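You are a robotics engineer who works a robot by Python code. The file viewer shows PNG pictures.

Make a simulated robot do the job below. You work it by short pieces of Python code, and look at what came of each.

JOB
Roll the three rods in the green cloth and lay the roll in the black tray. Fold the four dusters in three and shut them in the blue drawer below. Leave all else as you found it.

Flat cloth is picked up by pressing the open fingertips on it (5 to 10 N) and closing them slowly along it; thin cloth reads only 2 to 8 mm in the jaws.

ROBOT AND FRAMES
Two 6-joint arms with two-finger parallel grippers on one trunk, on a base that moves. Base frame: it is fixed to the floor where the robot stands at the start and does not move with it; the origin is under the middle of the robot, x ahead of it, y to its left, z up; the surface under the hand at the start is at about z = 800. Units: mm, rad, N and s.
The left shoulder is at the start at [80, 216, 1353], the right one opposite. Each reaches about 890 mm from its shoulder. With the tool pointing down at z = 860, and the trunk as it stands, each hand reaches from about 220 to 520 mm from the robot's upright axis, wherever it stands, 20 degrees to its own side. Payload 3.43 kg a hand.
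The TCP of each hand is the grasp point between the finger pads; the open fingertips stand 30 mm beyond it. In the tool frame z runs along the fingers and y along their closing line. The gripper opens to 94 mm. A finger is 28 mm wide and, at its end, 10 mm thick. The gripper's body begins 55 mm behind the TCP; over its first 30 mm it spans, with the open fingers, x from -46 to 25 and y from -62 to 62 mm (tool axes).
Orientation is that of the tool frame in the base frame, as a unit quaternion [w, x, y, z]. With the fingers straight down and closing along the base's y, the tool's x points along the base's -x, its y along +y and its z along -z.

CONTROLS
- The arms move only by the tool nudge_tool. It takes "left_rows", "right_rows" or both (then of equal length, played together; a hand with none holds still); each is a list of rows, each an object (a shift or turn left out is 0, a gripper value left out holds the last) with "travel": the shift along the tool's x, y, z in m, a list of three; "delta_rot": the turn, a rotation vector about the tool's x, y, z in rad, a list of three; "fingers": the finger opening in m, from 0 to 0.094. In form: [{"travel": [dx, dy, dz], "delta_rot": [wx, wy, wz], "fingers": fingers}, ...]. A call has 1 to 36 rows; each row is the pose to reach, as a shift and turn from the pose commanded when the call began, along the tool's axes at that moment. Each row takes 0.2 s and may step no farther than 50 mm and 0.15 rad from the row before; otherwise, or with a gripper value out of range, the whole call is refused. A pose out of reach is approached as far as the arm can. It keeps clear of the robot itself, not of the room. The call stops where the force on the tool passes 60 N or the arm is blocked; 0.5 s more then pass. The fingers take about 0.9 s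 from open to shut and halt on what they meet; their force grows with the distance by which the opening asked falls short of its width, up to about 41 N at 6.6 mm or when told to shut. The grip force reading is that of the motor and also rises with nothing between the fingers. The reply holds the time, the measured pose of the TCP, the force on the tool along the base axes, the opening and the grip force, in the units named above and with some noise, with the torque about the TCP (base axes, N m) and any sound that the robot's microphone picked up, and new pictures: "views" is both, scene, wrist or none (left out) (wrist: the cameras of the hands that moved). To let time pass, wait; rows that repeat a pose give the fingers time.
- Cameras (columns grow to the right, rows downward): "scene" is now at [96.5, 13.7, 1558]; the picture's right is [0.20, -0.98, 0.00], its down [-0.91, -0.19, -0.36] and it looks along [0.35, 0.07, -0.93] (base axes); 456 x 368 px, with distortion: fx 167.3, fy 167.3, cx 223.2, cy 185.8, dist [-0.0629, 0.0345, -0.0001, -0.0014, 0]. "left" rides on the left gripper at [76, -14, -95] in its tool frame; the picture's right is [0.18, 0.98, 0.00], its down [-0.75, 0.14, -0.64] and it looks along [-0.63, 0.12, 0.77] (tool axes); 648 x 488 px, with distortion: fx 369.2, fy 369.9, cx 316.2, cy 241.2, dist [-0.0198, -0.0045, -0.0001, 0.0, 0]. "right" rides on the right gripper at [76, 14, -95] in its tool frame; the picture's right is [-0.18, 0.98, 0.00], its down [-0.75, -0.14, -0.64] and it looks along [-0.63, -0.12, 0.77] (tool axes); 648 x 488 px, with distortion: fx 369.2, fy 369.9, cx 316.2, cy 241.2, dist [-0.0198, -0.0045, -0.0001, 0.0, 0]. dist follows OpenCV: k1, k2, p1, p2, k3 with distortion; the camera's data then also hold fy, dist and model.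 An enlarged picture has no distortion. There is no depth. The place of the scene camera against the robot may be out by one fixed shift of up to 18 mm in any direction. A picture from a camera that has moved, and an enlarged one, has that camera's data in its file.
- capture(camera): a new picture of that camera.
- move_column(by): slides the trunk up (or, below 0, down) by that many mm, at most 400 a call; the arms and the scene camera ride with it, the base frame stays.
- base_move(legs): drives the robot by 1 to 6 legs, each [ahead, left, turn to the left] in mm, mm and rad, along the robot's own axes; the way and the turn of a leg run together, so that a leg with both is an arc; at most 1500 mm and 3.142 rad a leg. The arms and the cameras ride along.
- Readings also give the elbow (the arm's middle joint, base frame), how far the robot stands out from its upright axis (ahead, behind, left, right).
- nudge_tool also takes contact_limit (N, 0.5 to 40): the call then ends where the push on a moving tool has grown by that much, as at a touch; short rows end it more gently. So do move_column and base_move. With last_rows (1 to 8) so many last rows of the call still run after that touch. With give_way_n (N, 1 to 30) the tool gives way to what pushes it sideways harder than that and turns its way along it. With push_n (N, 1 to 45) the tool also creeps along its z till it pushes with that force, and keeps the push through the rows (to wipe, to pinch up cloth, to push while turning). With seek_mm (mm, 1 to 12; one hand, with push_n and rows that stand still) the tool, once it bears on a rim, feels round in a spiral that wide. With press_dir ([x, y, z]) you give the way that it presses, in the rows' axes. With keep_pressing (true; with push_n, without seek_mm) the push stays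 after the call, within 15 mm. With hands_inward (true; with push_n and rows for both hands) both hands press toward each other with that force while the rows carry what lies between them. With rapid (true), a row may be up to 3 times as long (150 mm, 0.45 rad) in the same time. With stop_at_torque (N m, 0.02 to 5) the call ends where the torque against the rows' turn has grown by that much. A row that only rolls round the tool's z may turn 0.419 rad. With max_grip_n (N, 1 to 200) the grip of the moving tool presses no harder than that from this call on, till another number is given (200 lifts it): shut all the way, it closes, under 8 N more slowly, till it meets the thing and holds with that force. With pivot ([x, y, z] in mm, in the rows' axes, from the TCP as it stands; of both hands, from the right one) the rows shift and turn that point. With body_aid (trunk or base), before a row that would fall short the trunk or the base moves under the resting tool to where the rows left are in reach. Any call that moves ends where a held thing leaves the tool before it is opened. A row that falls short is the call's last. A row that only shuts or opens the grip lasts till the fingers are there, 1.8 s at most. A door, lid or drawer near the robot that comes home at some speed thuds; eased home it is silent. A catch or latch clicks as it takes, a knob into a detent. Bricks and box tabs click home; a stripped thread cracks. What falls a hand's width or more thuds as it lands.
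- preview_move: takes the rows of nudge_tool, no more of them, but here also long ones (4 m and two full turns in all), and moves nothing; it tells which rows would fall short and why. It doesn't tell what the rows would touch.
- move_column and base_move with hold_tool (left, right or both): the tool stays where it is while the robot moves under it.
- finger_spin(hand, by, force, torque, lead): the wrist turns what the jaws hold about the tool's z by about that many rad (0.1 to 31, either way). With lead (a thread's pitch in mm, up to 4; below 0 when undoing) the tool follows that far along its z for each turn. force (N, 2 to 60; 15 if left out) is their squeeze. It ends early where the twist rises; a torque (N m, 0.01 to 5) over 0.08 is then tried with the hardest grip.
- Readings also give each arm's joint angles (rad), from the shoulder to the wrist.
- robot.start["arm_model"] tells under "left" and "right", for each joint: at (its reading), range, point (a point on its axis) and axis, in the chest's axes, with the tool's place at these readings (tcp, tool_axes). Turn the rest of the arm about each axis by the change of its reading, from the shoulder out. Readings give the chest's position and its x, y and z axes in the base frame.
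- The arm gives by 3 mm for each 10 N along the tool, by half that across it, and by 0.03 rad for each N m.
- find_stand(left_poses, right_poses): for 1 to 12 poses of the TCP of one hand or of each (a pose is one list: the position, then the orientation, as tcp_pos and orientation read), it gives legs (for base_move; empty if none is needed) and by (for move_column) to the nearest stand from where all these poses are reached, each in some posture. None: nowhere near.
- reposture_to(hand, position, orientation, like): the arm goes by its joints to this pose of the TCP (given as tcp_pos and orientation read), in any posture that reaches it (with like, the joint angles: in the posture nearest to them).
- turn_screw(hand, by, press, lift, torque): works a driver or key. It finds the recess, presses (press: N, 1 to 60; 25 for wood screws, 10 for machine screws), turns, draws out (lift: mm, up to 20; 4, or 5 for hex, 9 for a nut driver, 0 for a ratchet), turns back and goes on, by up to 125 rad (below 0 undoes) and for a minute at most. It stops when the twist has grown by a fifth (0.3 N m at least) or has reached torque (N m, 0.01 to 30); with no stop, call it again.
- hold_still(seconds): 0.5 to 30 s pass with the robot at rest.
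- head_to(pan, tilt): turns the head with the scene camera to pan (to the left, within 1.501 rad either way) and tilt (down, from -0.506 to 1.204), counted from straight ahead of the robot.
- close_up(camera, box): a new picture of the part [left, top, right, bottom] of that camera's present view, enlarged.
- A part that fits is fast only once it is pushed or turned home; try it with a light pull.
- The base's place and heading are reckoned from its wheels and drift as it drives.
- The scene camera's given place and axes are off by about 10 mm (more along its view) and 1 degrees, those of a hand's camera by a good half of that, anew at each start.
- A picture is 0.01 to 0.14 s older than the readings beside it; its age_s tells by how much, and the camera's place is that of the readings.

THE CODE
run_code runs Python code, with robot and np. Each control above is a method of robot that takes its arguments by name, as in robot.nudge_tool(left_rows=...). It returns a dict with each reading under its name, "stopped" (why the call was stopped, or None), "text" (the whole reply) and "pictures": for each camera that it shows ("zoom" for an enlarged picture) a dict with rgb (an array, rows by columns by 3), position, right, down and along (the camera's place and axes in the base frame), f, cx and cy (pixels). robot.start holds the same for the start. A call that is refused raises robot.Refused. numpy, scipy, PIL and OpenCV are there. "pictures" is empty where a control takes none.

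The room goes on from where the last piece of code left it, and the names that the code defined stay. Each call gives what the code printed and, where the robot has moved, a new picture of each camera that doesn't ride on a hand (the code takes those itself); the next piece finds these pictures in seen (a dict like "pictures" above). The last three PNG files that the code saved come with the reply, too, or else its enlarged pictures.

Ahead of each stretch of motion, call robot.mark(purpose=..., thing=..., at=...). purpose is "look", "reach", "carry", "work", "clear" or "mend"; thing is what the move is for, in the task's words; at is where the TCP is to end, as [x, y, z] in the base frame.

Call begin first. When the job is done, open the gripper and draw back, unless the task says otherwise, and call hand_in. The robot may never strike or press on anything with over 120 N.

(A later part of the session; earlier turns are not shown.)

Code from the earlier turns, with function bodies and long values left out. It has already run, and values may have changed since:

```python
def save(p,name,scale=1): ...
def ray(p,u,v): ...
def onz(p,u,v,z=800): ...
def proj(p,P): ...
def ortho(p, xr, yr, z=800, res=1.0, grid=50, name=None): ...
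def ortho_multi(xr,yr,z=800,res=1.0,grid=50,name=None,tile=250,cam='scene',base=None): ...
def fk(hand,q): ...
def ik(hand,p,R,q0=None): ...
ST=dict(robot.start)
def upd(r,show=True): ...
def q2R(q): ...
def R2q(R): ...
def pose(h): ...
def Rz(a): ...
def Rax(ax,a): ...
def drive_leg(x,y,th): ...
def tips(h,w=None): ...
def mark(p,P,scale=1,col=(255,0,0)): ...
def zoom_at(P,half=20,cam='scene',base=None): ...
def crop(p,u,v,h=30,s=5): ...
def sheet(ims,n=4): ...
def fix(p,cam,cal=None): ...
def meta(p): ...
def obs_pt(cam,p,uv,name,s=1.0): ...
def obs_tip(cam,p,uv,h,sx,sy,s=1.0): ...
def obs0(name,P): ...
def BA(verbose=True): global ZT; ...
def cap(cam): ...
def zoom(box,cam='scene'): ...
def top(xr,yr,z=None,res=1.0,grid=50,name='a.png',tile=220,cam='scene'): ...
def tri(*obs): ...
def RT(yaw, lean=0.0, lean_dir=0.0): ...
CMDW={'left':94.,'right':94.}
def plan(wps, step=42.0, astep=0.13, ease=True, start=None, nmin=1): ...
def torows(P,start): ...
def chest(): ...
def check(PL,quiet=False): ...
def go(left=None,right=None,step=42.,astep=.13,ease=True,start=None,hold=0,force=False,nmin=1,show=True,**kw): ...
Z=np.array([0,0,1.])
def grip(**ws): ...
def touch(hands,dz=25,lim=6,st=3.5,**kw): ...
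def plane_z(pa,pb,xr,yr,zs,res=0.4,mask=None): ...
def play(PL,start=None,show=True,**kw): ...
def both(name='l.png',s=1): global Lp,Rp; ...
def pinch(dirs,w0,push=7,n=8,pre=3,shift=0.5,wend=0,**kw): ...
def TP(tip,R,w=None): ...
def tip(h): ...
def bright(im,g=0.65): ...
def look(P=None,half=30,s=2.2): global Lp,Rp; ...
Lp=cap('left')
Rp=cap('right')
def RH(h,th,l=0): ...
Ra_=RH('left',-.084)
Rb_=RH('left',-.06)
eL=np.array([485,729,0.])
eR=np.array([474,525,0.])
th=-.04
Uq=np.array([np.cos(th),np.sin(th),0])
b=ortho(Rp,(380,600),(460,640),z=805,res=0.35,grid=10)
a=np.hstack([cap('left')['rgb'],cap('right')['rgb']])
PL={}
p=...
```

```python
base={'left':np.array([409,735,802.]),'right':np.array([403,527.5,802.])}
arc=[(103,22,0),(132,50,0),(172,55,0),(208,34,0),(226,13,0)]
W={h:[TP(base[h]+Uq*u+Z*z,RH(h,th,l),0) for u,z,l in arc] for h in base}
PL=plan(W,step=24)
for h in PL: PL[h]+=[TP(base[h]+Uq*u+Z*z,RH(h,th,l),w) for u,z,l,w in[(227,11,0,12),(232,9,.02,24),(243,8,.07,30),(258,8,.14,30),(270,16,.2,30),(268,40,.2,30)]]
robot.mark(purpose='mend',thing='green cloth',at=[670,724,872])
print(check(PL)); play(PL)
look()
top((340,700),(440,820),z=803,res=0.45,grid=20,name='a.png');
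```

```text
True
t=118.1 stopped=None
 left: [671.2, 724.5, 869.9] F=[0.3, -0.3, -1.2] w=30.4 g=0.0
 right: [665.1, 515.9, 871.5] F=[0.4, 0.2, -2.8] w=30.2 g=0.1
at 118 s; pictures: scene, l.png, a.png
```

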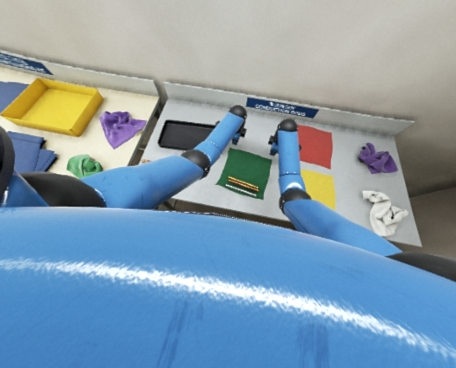

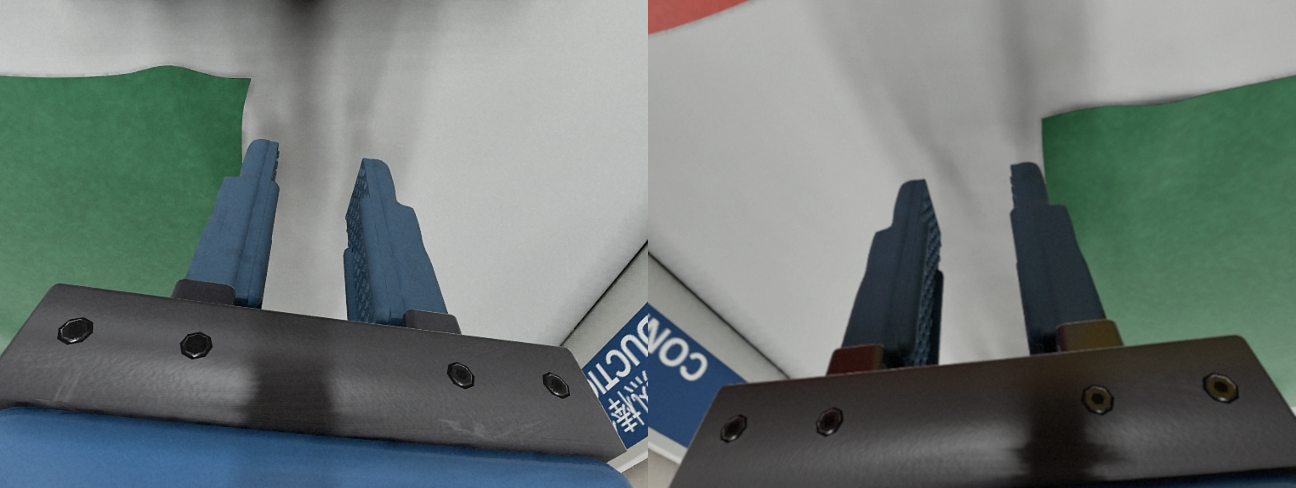

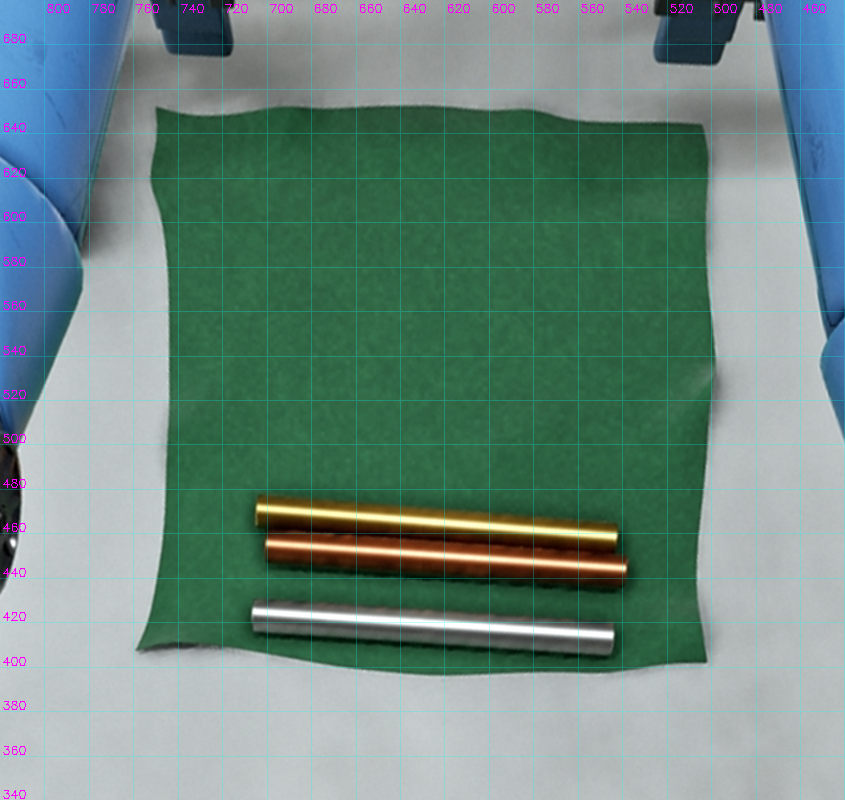

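```python
th=-.03; Uq=np.array([np.cos(th),np.sin(th),0]); Vq=np.array([-np.sin(th),np.cos(th),0])
robot.mark(purpose='mend',thing='three rods',at=[420,625,835])
go(left=[([520,670,895],RH('left',th),30),([385,628,875],RH('left',th),30),([376,626,836],RH('left',th),30)],
   right=[([560,480,900],RH('right',th),34),([440,460,895],RH('right',th),34),([415,462,880],RH('right',th),34)],step=38,show=False)
go(left=[([421,625,836],RH('left',th),30)],step=6,hold=1,show=False)
eL=np.array([409,724,0.]); eR=np.array([401,527,0.])
robot.mark(purpose='reach',thing='near edge of the green cloth',at=[420,724,833])
go(left=[([416,635,862],RH('left',th),34),(eL+Uq*10-Vq*15+Z*866,RH('left',th,.04),34),(eL+Uq*10+Z*850,RH('left',th,.04),34)],
   right=[([415,464,880],RH('right',th),34),(eR+Uq*10-Vq*18+Z*868,RH('right',th,.04),34),(eR+Uq*10+Z*850,RH('right',th,.04),34)],step=28)
look([450,625,810])
a=ortho(Lp,(360,540),(620,800),z=803,res=0.35,grid=10); b=ortho(Rp,(360,540),(460,640),z=803,res=0.35,grid=10); save(bright(np.hstack([a,b])),'b.png')
```

```text
t=124.7 stopped=None
 left: [418.9, 723.2, 851.3] F=[-0.3, -0.7, 0.4] w=34.3 g=0.1
 right: [411.1, 527.4, 850.1] F=[-1.2, 0.0, -2.1] w=33.3 g=0.0
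at 125 s; pictures: scene, l.png, a.png, b.png
```

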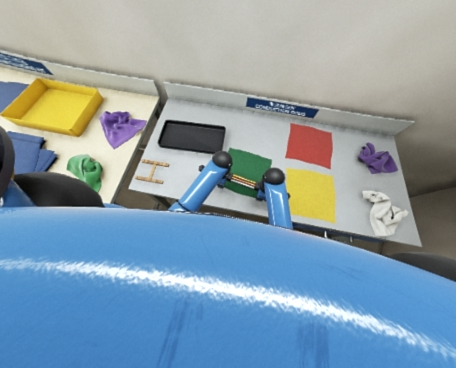

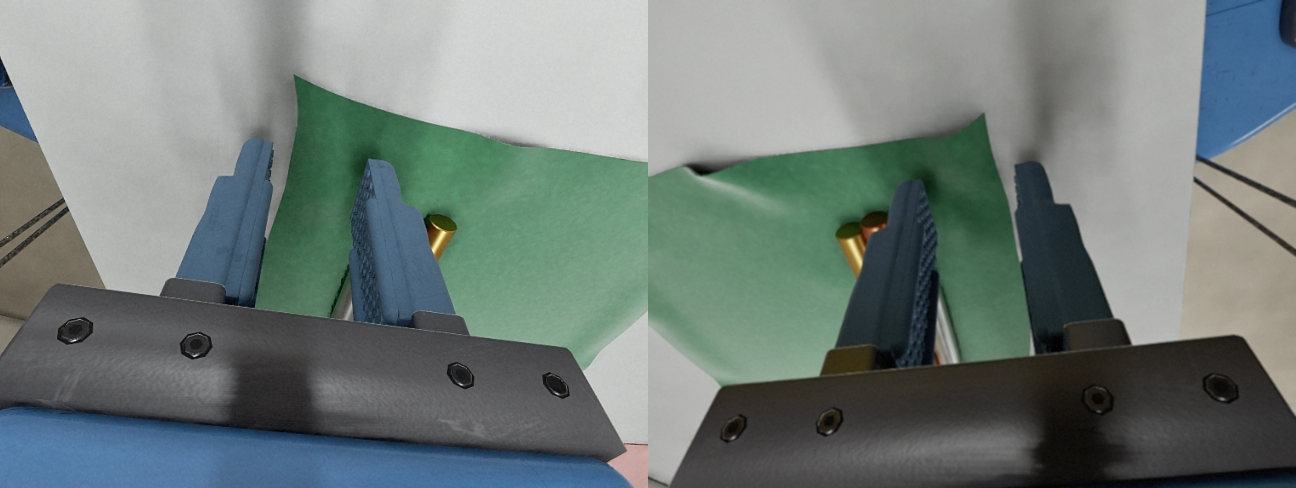

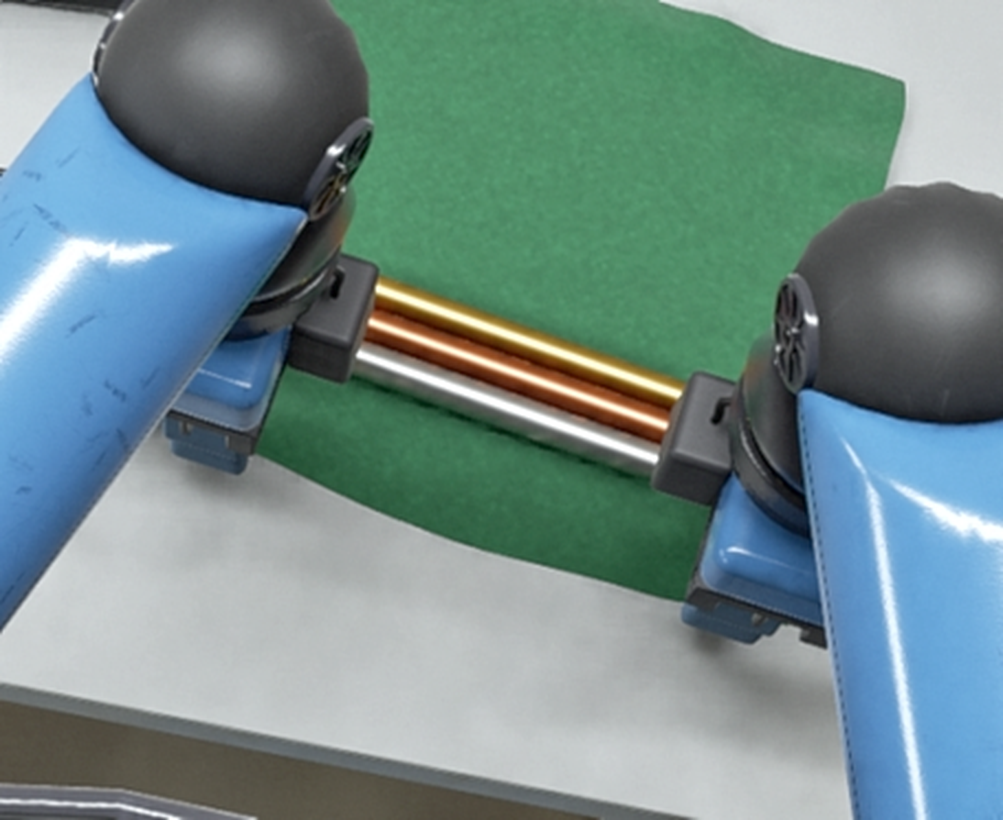

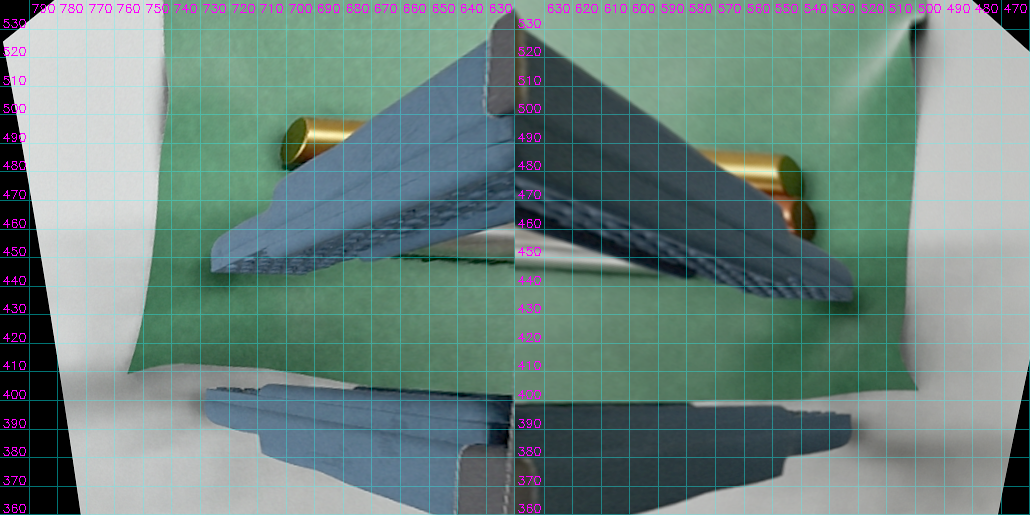

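```python
eL=np.array([412,724,0.]); eR=np.array([402.5,527,0.])
go(left=[(eL+Uq*8+Z*831.5,RH('left',th,.04),32)],right=[(eR+Uq*8+Z*831,RH('right',th,.04),32)],step=10)
def pinch(dirs,ws,push=6,shift=0.5,pre=1,**kw):
    PL={}
    for h,d in dirs.items():
        p,R=pose(h); w0=CMDW[h]
        PL[h]=[(p+np.array(d)*(w0-max(w,3))*shift,R,w) for w in [w0]*pre+list(ws)]
    if push: kw['push_n']=push
    return play(PL,**kw)
robot.mark(purpose='work',thing='near edge of the green cloth',at=[435,724,831])
pinch(dict(left=Uq,right=Uq),(26,20,14,7,0,0,0))
look([450,625,810])
```

```text
t=125.9 stopped=None
 left: [420.8, 723.5, 831.7] F=[0.0, -0.9, 3.4] w=31.4 g=0.1
 right: [410.5, 525.8, 831.2] F=[-2.0, 0.1, -1.4] w=33.3 g=0.1
t=127.7 stopped=None
 left: [433.5, 722.3, 831.9] F=[-1.4, -1.7, 4.9] w=6.2 g=5.1
 right: [424.2, 526.3, 830.9] F=[-2.5, 1.3, 6.3] w=1.8 g=40.8
at 128 s; pictures: scene, l.png, a.png
```

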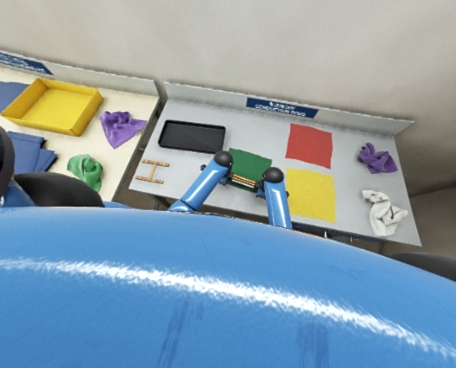

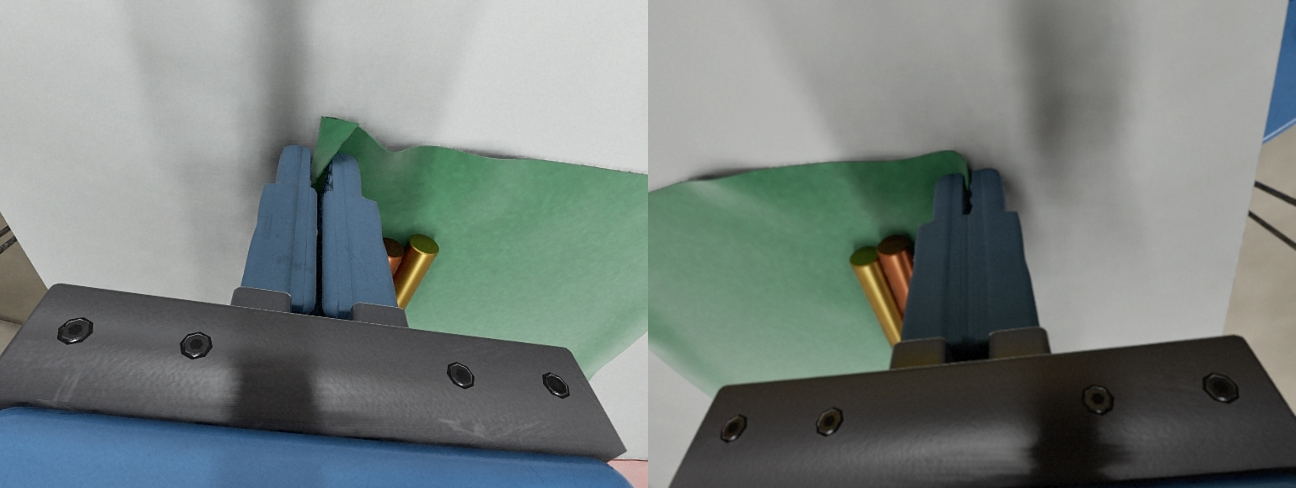

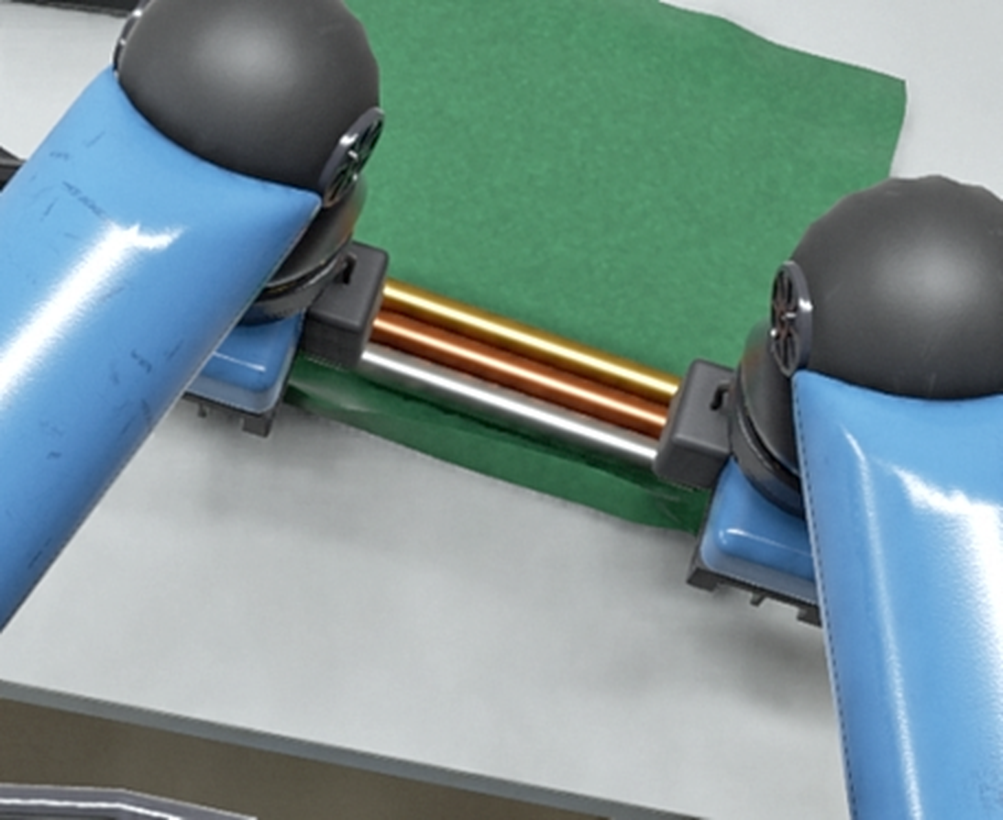

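```python
r=grip(left=0); print(r['text'][-600:])
look()
```

```text
t=128.0 stopped=None
 left: [433.6, 722.3, 831.9] F=[-1.6, -1.6, 4.9] w=6.2 g=4.7
 right: [424.3, 526.3, 830.9] F=[-2.7, 1.3, 6.5] w=1.8 g=41.0
ce: [-2.7, 1.3, 6.5]
right_mean force: [-2.79, 1.47, 6.35]
right_torque: [-0.08, -0.11, -0.25]
right_grip_width: 1.8
right_grasp_force: 41.0
right_joint angles: [-0.283, -0.103, 0.0, 1.782, -0.014, -1.639, -1.171]
right_elbow: [119.0, 409.0, 1038.0]
left joints allow a turn about the tool's z of: [1.745, -4.189]
trunk travel left (down, up): [-734.0, 106.0]
robot x, y, heading: [21.2, 616.2, 0.089]
stands out: [470.0, 340.0, 350.0, 350.0]
chest position: [18.9, 617.4, 1402.4]
chest axes: [[0.996, 0.0891, 0.0011], [-0.0891, 0.996, -0.0002], [-0.0011, 0.0001, 1.0]]
head pan, tilt: [0.204, 1.203]
at 128 s; pictures: scene, l.png
```

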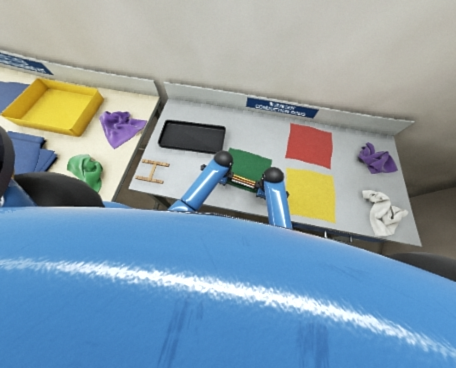

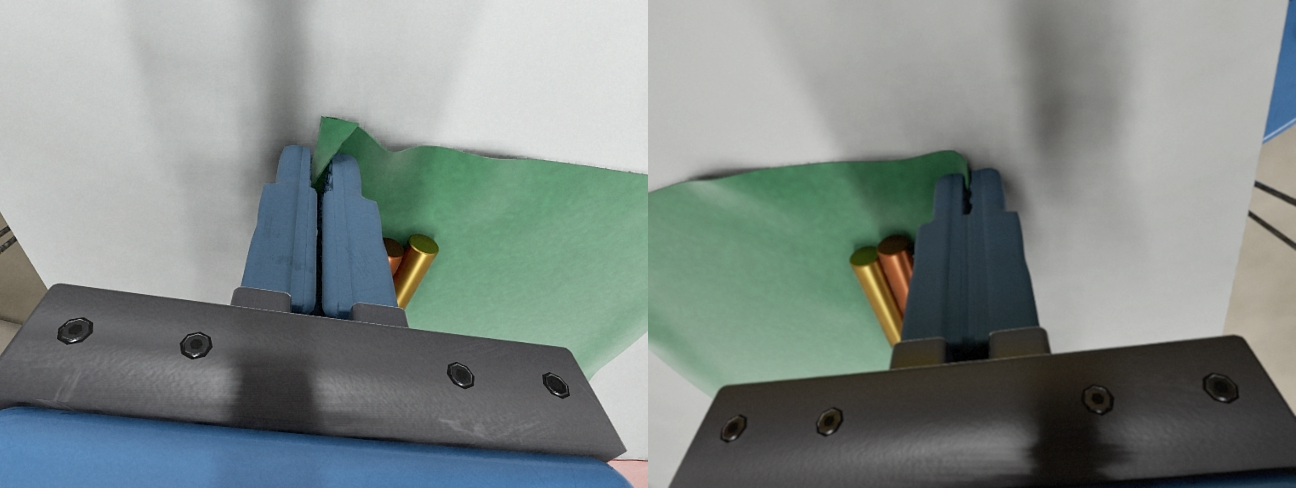

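```python
r=grip(left=0,max_grip_n=40)
a=zoom([240,90,420,225],'left'); b=zoom([240,110,420,245],'right')
save(bright(np.hstack([a['rgb'][:480],b['rgb'][:480]])),'l.png')
```

```text
t=128.3 stopped=None
 left: [433.6, 722.3, 831.9] F=[-1.5, -1.7, 5.2] w=6.2 g=5.3
 right: [424.3, 526.3, 830.9] F=[-2.9, 1.6, 6.2] w=1.8 g=40.9
at 128 s; pictures: scene, l.png
```

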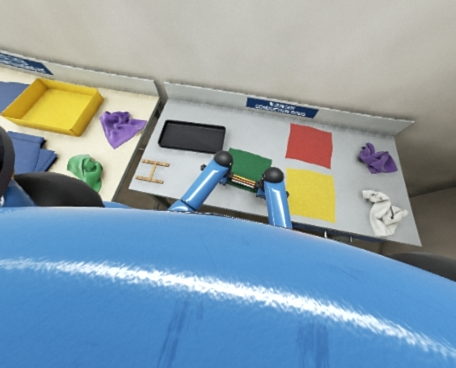

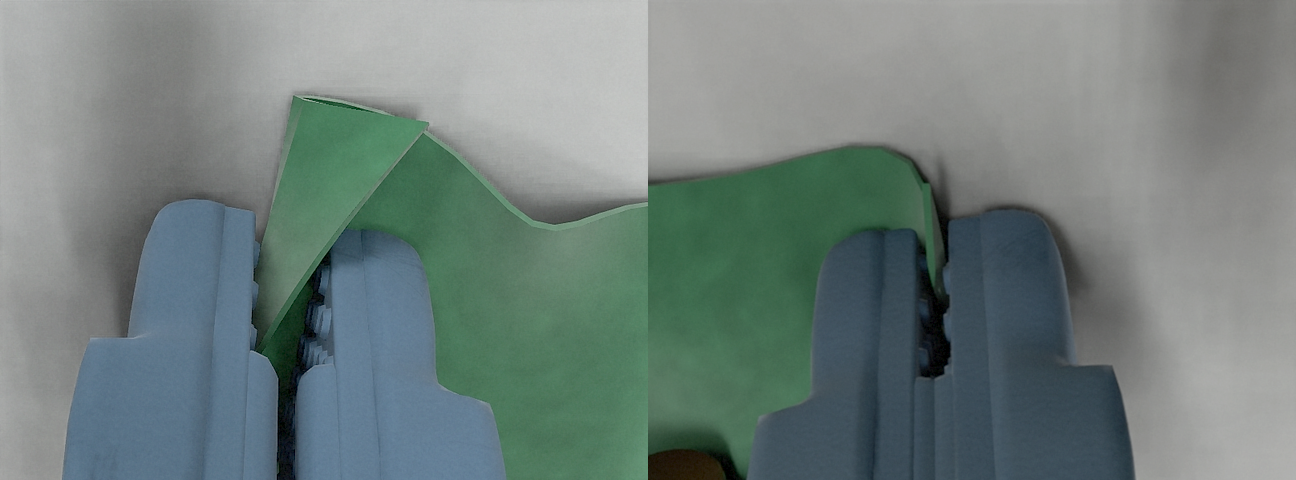

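```python
r=robot.nudge_tool(left_rows=[dict(fingers=.013),dict(fingers=0)],max_grip_n=200); upd(r)
a=zoom([240,90,420,225],'left'); save(bright(a['rgb']),'l.png')
```

```text
t=130.9 stopped=None
 left: [434.3, 722.9, 832.5] F=[0.4, 0.2, -0.3] w=1.8 g=41.1
 right: [424.7, 526.2, 830.9] F=[-2.9, 0.5, 6.3] w=1.8 g=41.0
at 131 s; pictures: scene, l.png
```

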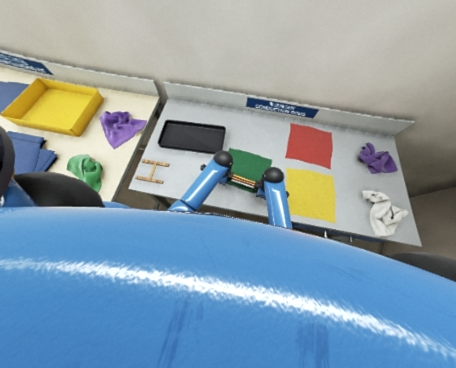

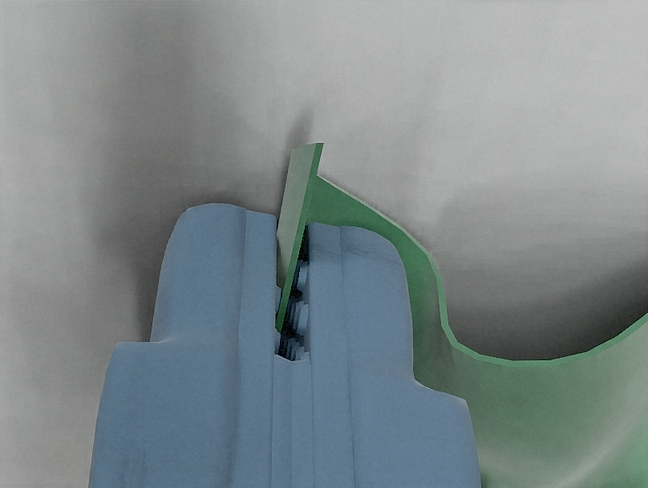

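```python
t0={h:tip(h)*[1,1,0]+Z*802 for h in('left','right')}; SG=dict(left=1,right=-1)
arc=[(1,18,0,1),(14,36,-.08,3),(38,40,-.18,4),(60,32,-.26,4),(74,22,-.3,4)]
W={h:[TP(t0[h]+Uq*u+Z*z+Vq*SG[h]*o,RH(h,th,l),0) for u,z,l,o in arc] for h in t0}
robot.mark(purpose='work',thing='green cloth over the rods',at=[517,725,853])
go(**W,step=13)
look([490,625,815])
top((380,700),(440,800),z=812,res=0.4,grid=20,name='b.png');
```

```text
t=133.4 stopped=None
 left: [519.0, 723.9, 851.3] F=[-0.9, -2.7, -0.2] w=1.8 g=41.7
 right: [509.9, 520.4, 851.0] F=[-2.2, 4.7, 0.2] w=1.8 g=41.4
at 134 s; pictures: scene, l.png, a.png, b.png
```

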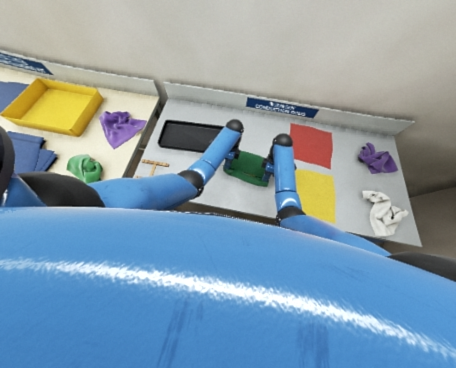

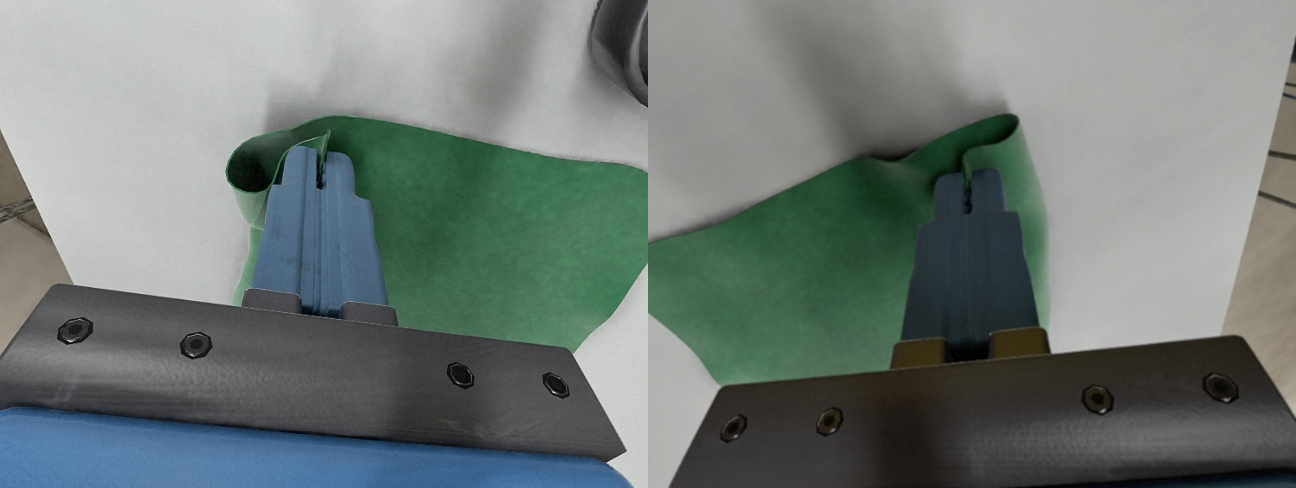

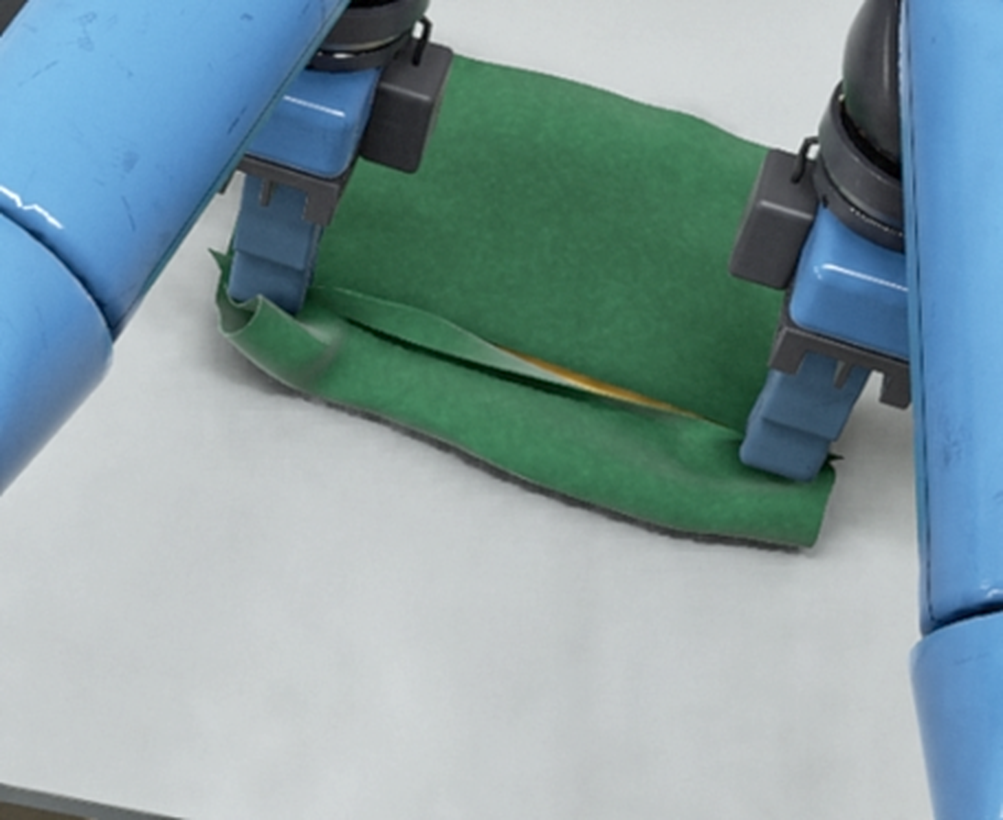

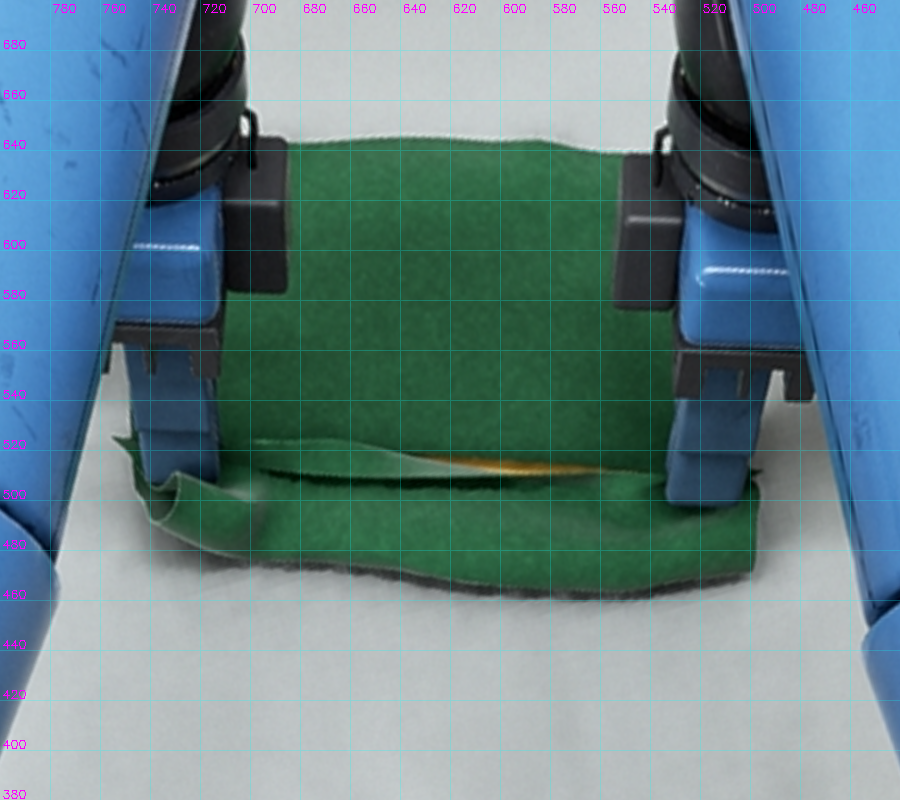

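```python
t0={h:tip(h) for h in('left','right')}
seq=[(5,0,0),(10,0,0),(11,1,14),(14,2,28),(20,2,40),(30,2,40),(42,1,40),(54,0,40),(66,4,40),(76,16,40)]
PL={h:[TP(t0[h]+Uq*(u+(3 if h=='right' else 0))+Z*z,RH(h,th,-.3*min(1,(90-u)/50)),w) for u,z,w in seq] for h in t0}
print(check(PL)); play(PL)
look([510,625,815])
top((400,700),(440,800),z=803,res=0.4,grid=20,name='b.png');
```

```text
True
t=136.4 stopped=None
 left: [588.6, 722.6, 867.5] F=[-1.1, 0.6, -1.4] w=40.1 g=0.1
 right: [581.5, 517.6, 867.4] F=[-1.6, 1.8, -1.0] w=40.0 g=0.1
at 136 s; pictures: scene, l.png, a.png, b.png
```

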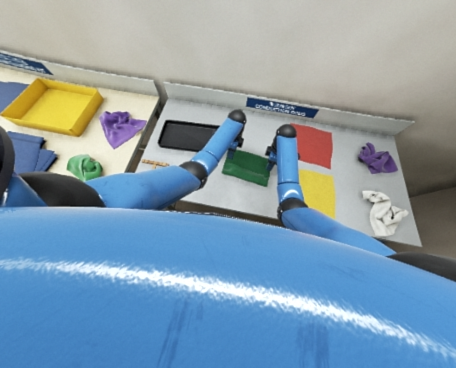

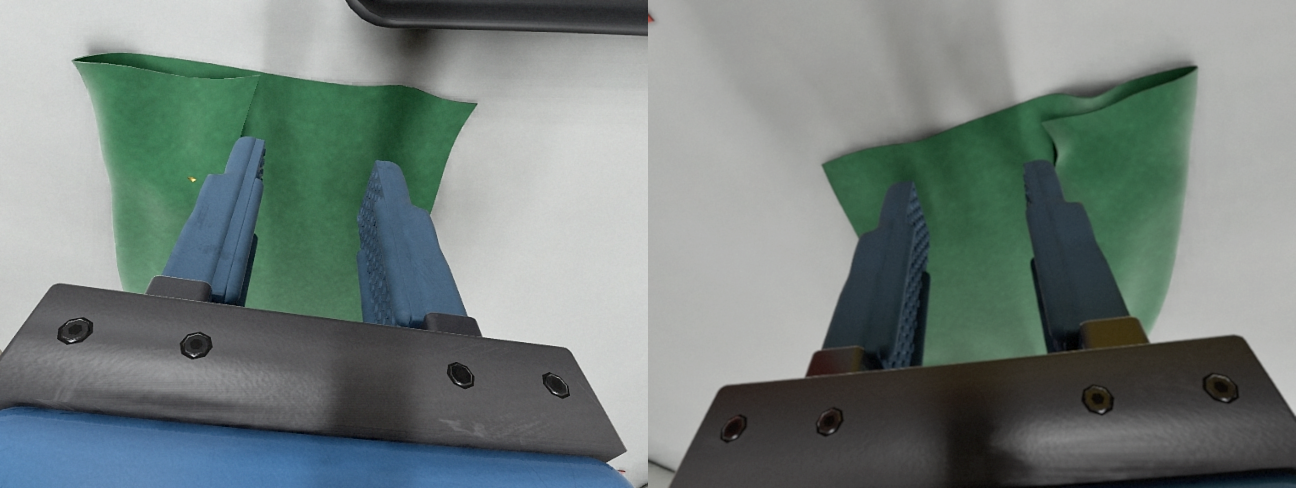

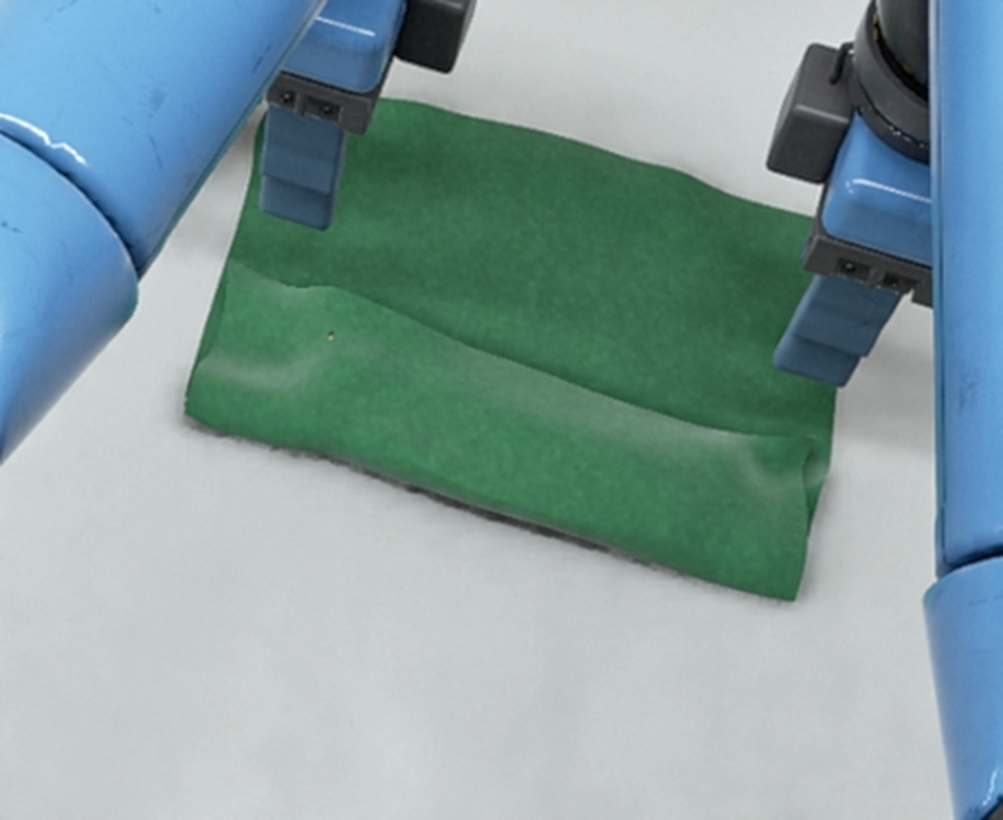

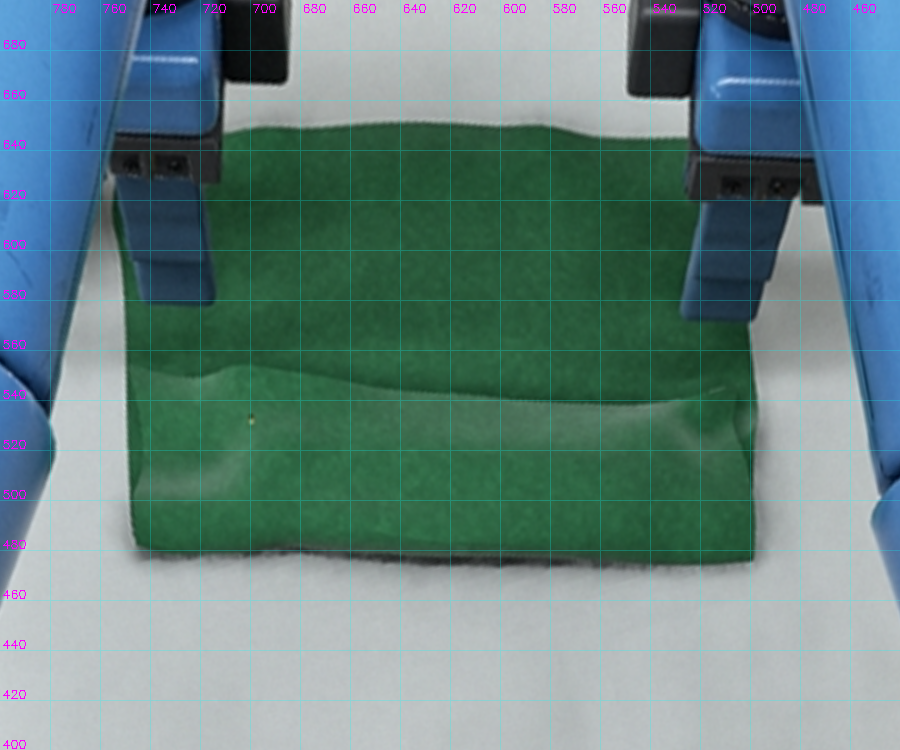

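```python
a=ortho(Lp,(560,700),(660,800),z=802,res=0.3,grid=10); b=ortho(Rp,(560,700),(460,600),z=802,res=0.3,grid=10); save(bright(np.hstack([a,b])),'b.png')
eL=np.array([646.5,722,0.]); eR=np.array([644.5,524,0.])
W=dict(left=[(eL-Uq*14+Z*852,RH('left',0,-.04),32),(eL-Uq*9+Z*831.5,RH('left',0,-.04),32)],right=[(eR-Uq*14+Z*852,RH('right',0,-.04),32),(eR-Uq*9+Z*830.5,RH('right',0,-.04),32)])
PL=plan(W,step=18); print(check(PL))
print(robot.preview_move(**{h+'_rows':torows(P,pose(h)) for h,P in PL.items()})['text'])
```

```text
True
every row is in reach
at 136 s; pictures: scene, b.png
```

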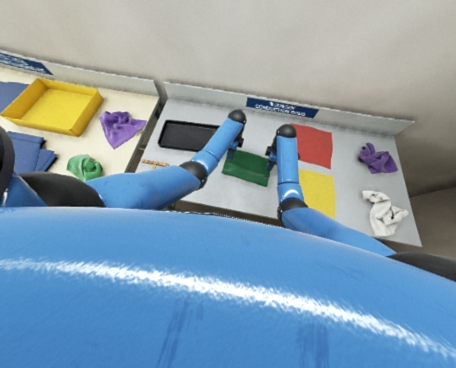

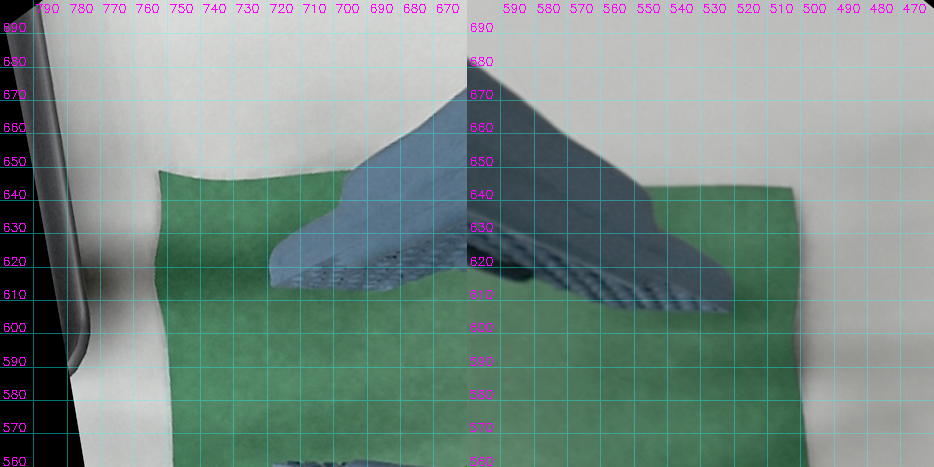

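```python
robot.mark(purpose='reach',thing='far edge of the green cloth',at=[637,722,832])
play(PL)
robot.mark(purpose='work',thing='far edge of the green cloth',at=[623,722,831])
pinch(dict(left=-Uq,right=-Uq),(26,20,14,0,0,0,0))
look([560,625,810])
```

```text
t=138.1 stopped=None
 left: [637.2, 721.5, 831.9] F=[-0.2, -1.2, 1.1] w=32.0 g=0.0
 right: [635.3, 524.2, 830.7] F=[-0.5, 1.3, 0.2] w=32.3 g=0.5
t=139.8 stopped=None
 left: [623.5, 721.6, 831.7] F=[2.2, -0.5, 5.1] w=1.9 g=40.9
 right: [620.8, 525.2, 830.7] F=[0.3, 1.7, 6.4] w=5.0 g=4.7
at 140 s; pictures: scene, l.png, a.png
```

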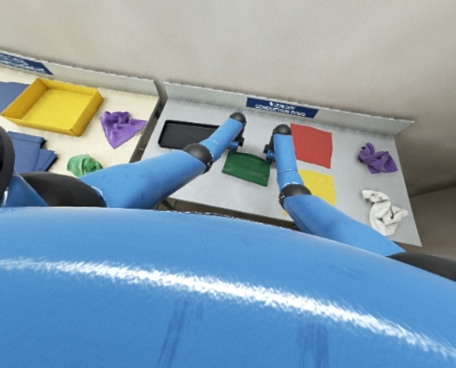

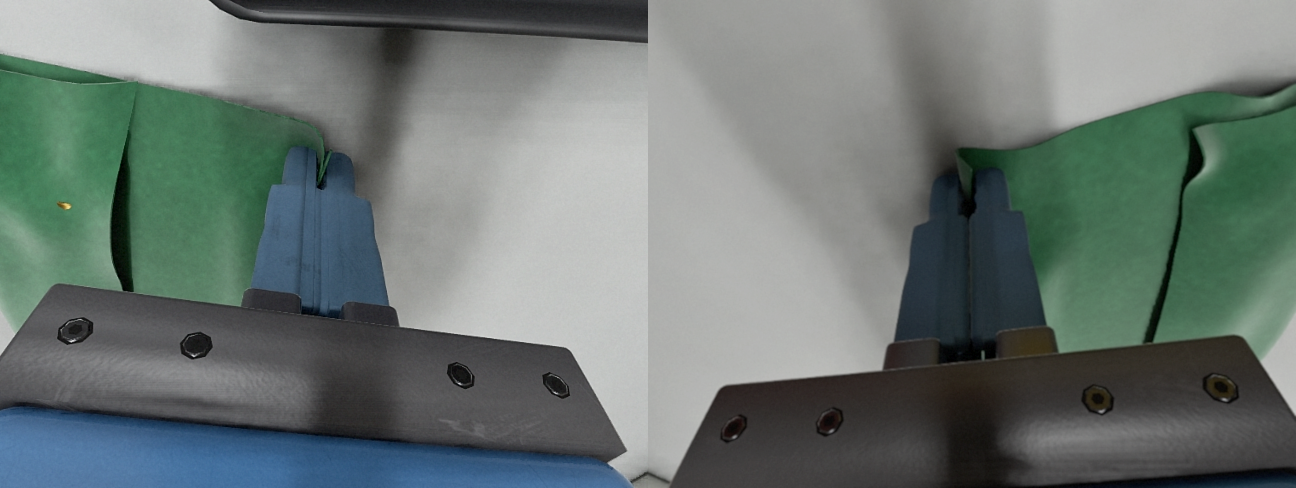

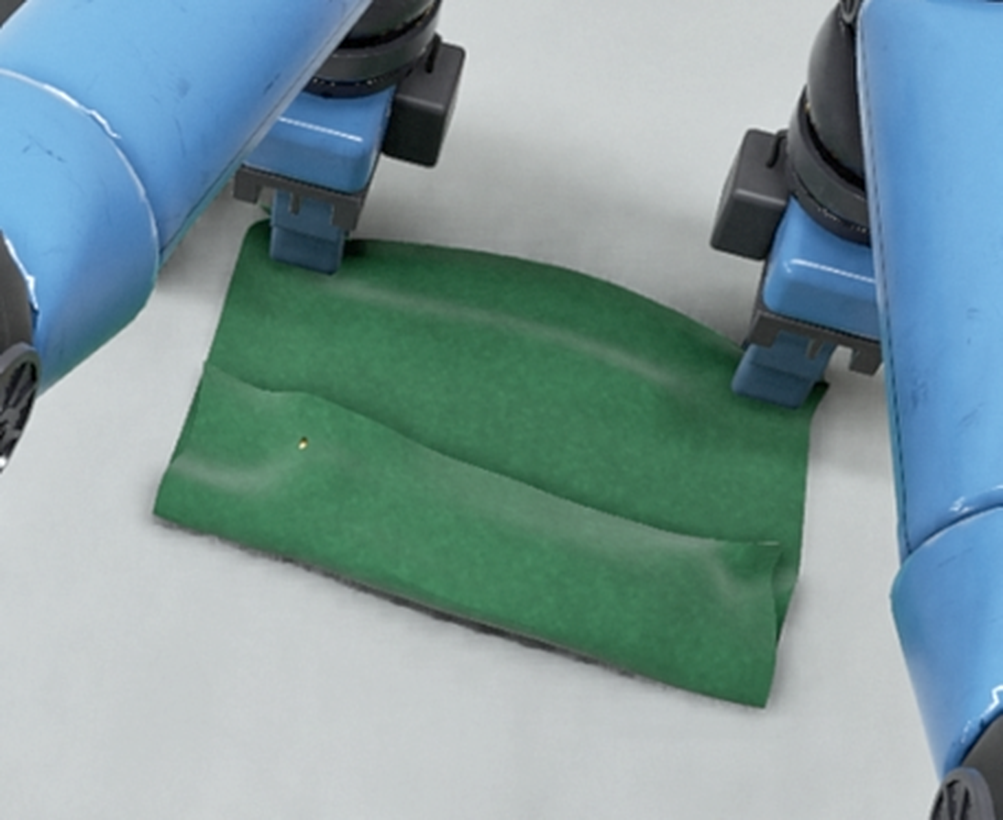

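```python
r=robot.nudge_tool(right_rows=[dict(fingers=.013),dict(fingers=0)]); upd(r)
if ST['right_grasp_force']>20 and 1<ST['right_grip_width']<4:
    t0={'left':np.array([526,724,802.]),'right':np.array([515,527,802.])}
    tt={h:tip(h) for h in t0}; Lf={h:tt[h][0]-t0[h][0] for h in t0}; print(Lf)
    arc=[(91,18,0,1),(68,55,.05,2),(25,82,.15,3),(-20,74,.3,3),(-50,45,.45,3),(-62,20,.5,3)]
    W={h:[TP(t0[h]+Uq*(u+(Lf[h]-98)*np.clip(u/60,-1,1))+Z*z*Lf[h]/98+Vq*SG[h]*o,RH(h,th,l),0) for u,z,l,o in arc] for h in t0}
    robot.mark(purpose='work',thing='green cloth round the rods',at=[450,728,850])
    go(**W,step=22)
look([500,625,815])
top((380,640),(440,800),z=812,res=0.4,grid=20,name='b.png');
```

```text
t=143.1 stopped=None
 left: [623.7, 721.6, 831.7] F=[1.4, -0.5, 6.7] w=1.9 g=41.1
 right: [621.4, 525.1, 831.0] F=[-1.2, 1.5, -0.7] w=1.6 g=40.8
{'left': np.float64(96.7668277423536), 'right': np.float64(105.46682774235353)}
t=146.4 stopped=None
 left: [450.0, 729.4, 846.6] F=[-1.0, -4.0, -1.4] w=1.8 g=40.7
 right: [430.3, 526.6, 849.1] F=[-0.5, 3.2, -2.5] w=1.6 g=41.3
at 147 s; pictures: scene, l.png, a.png, b.png
```

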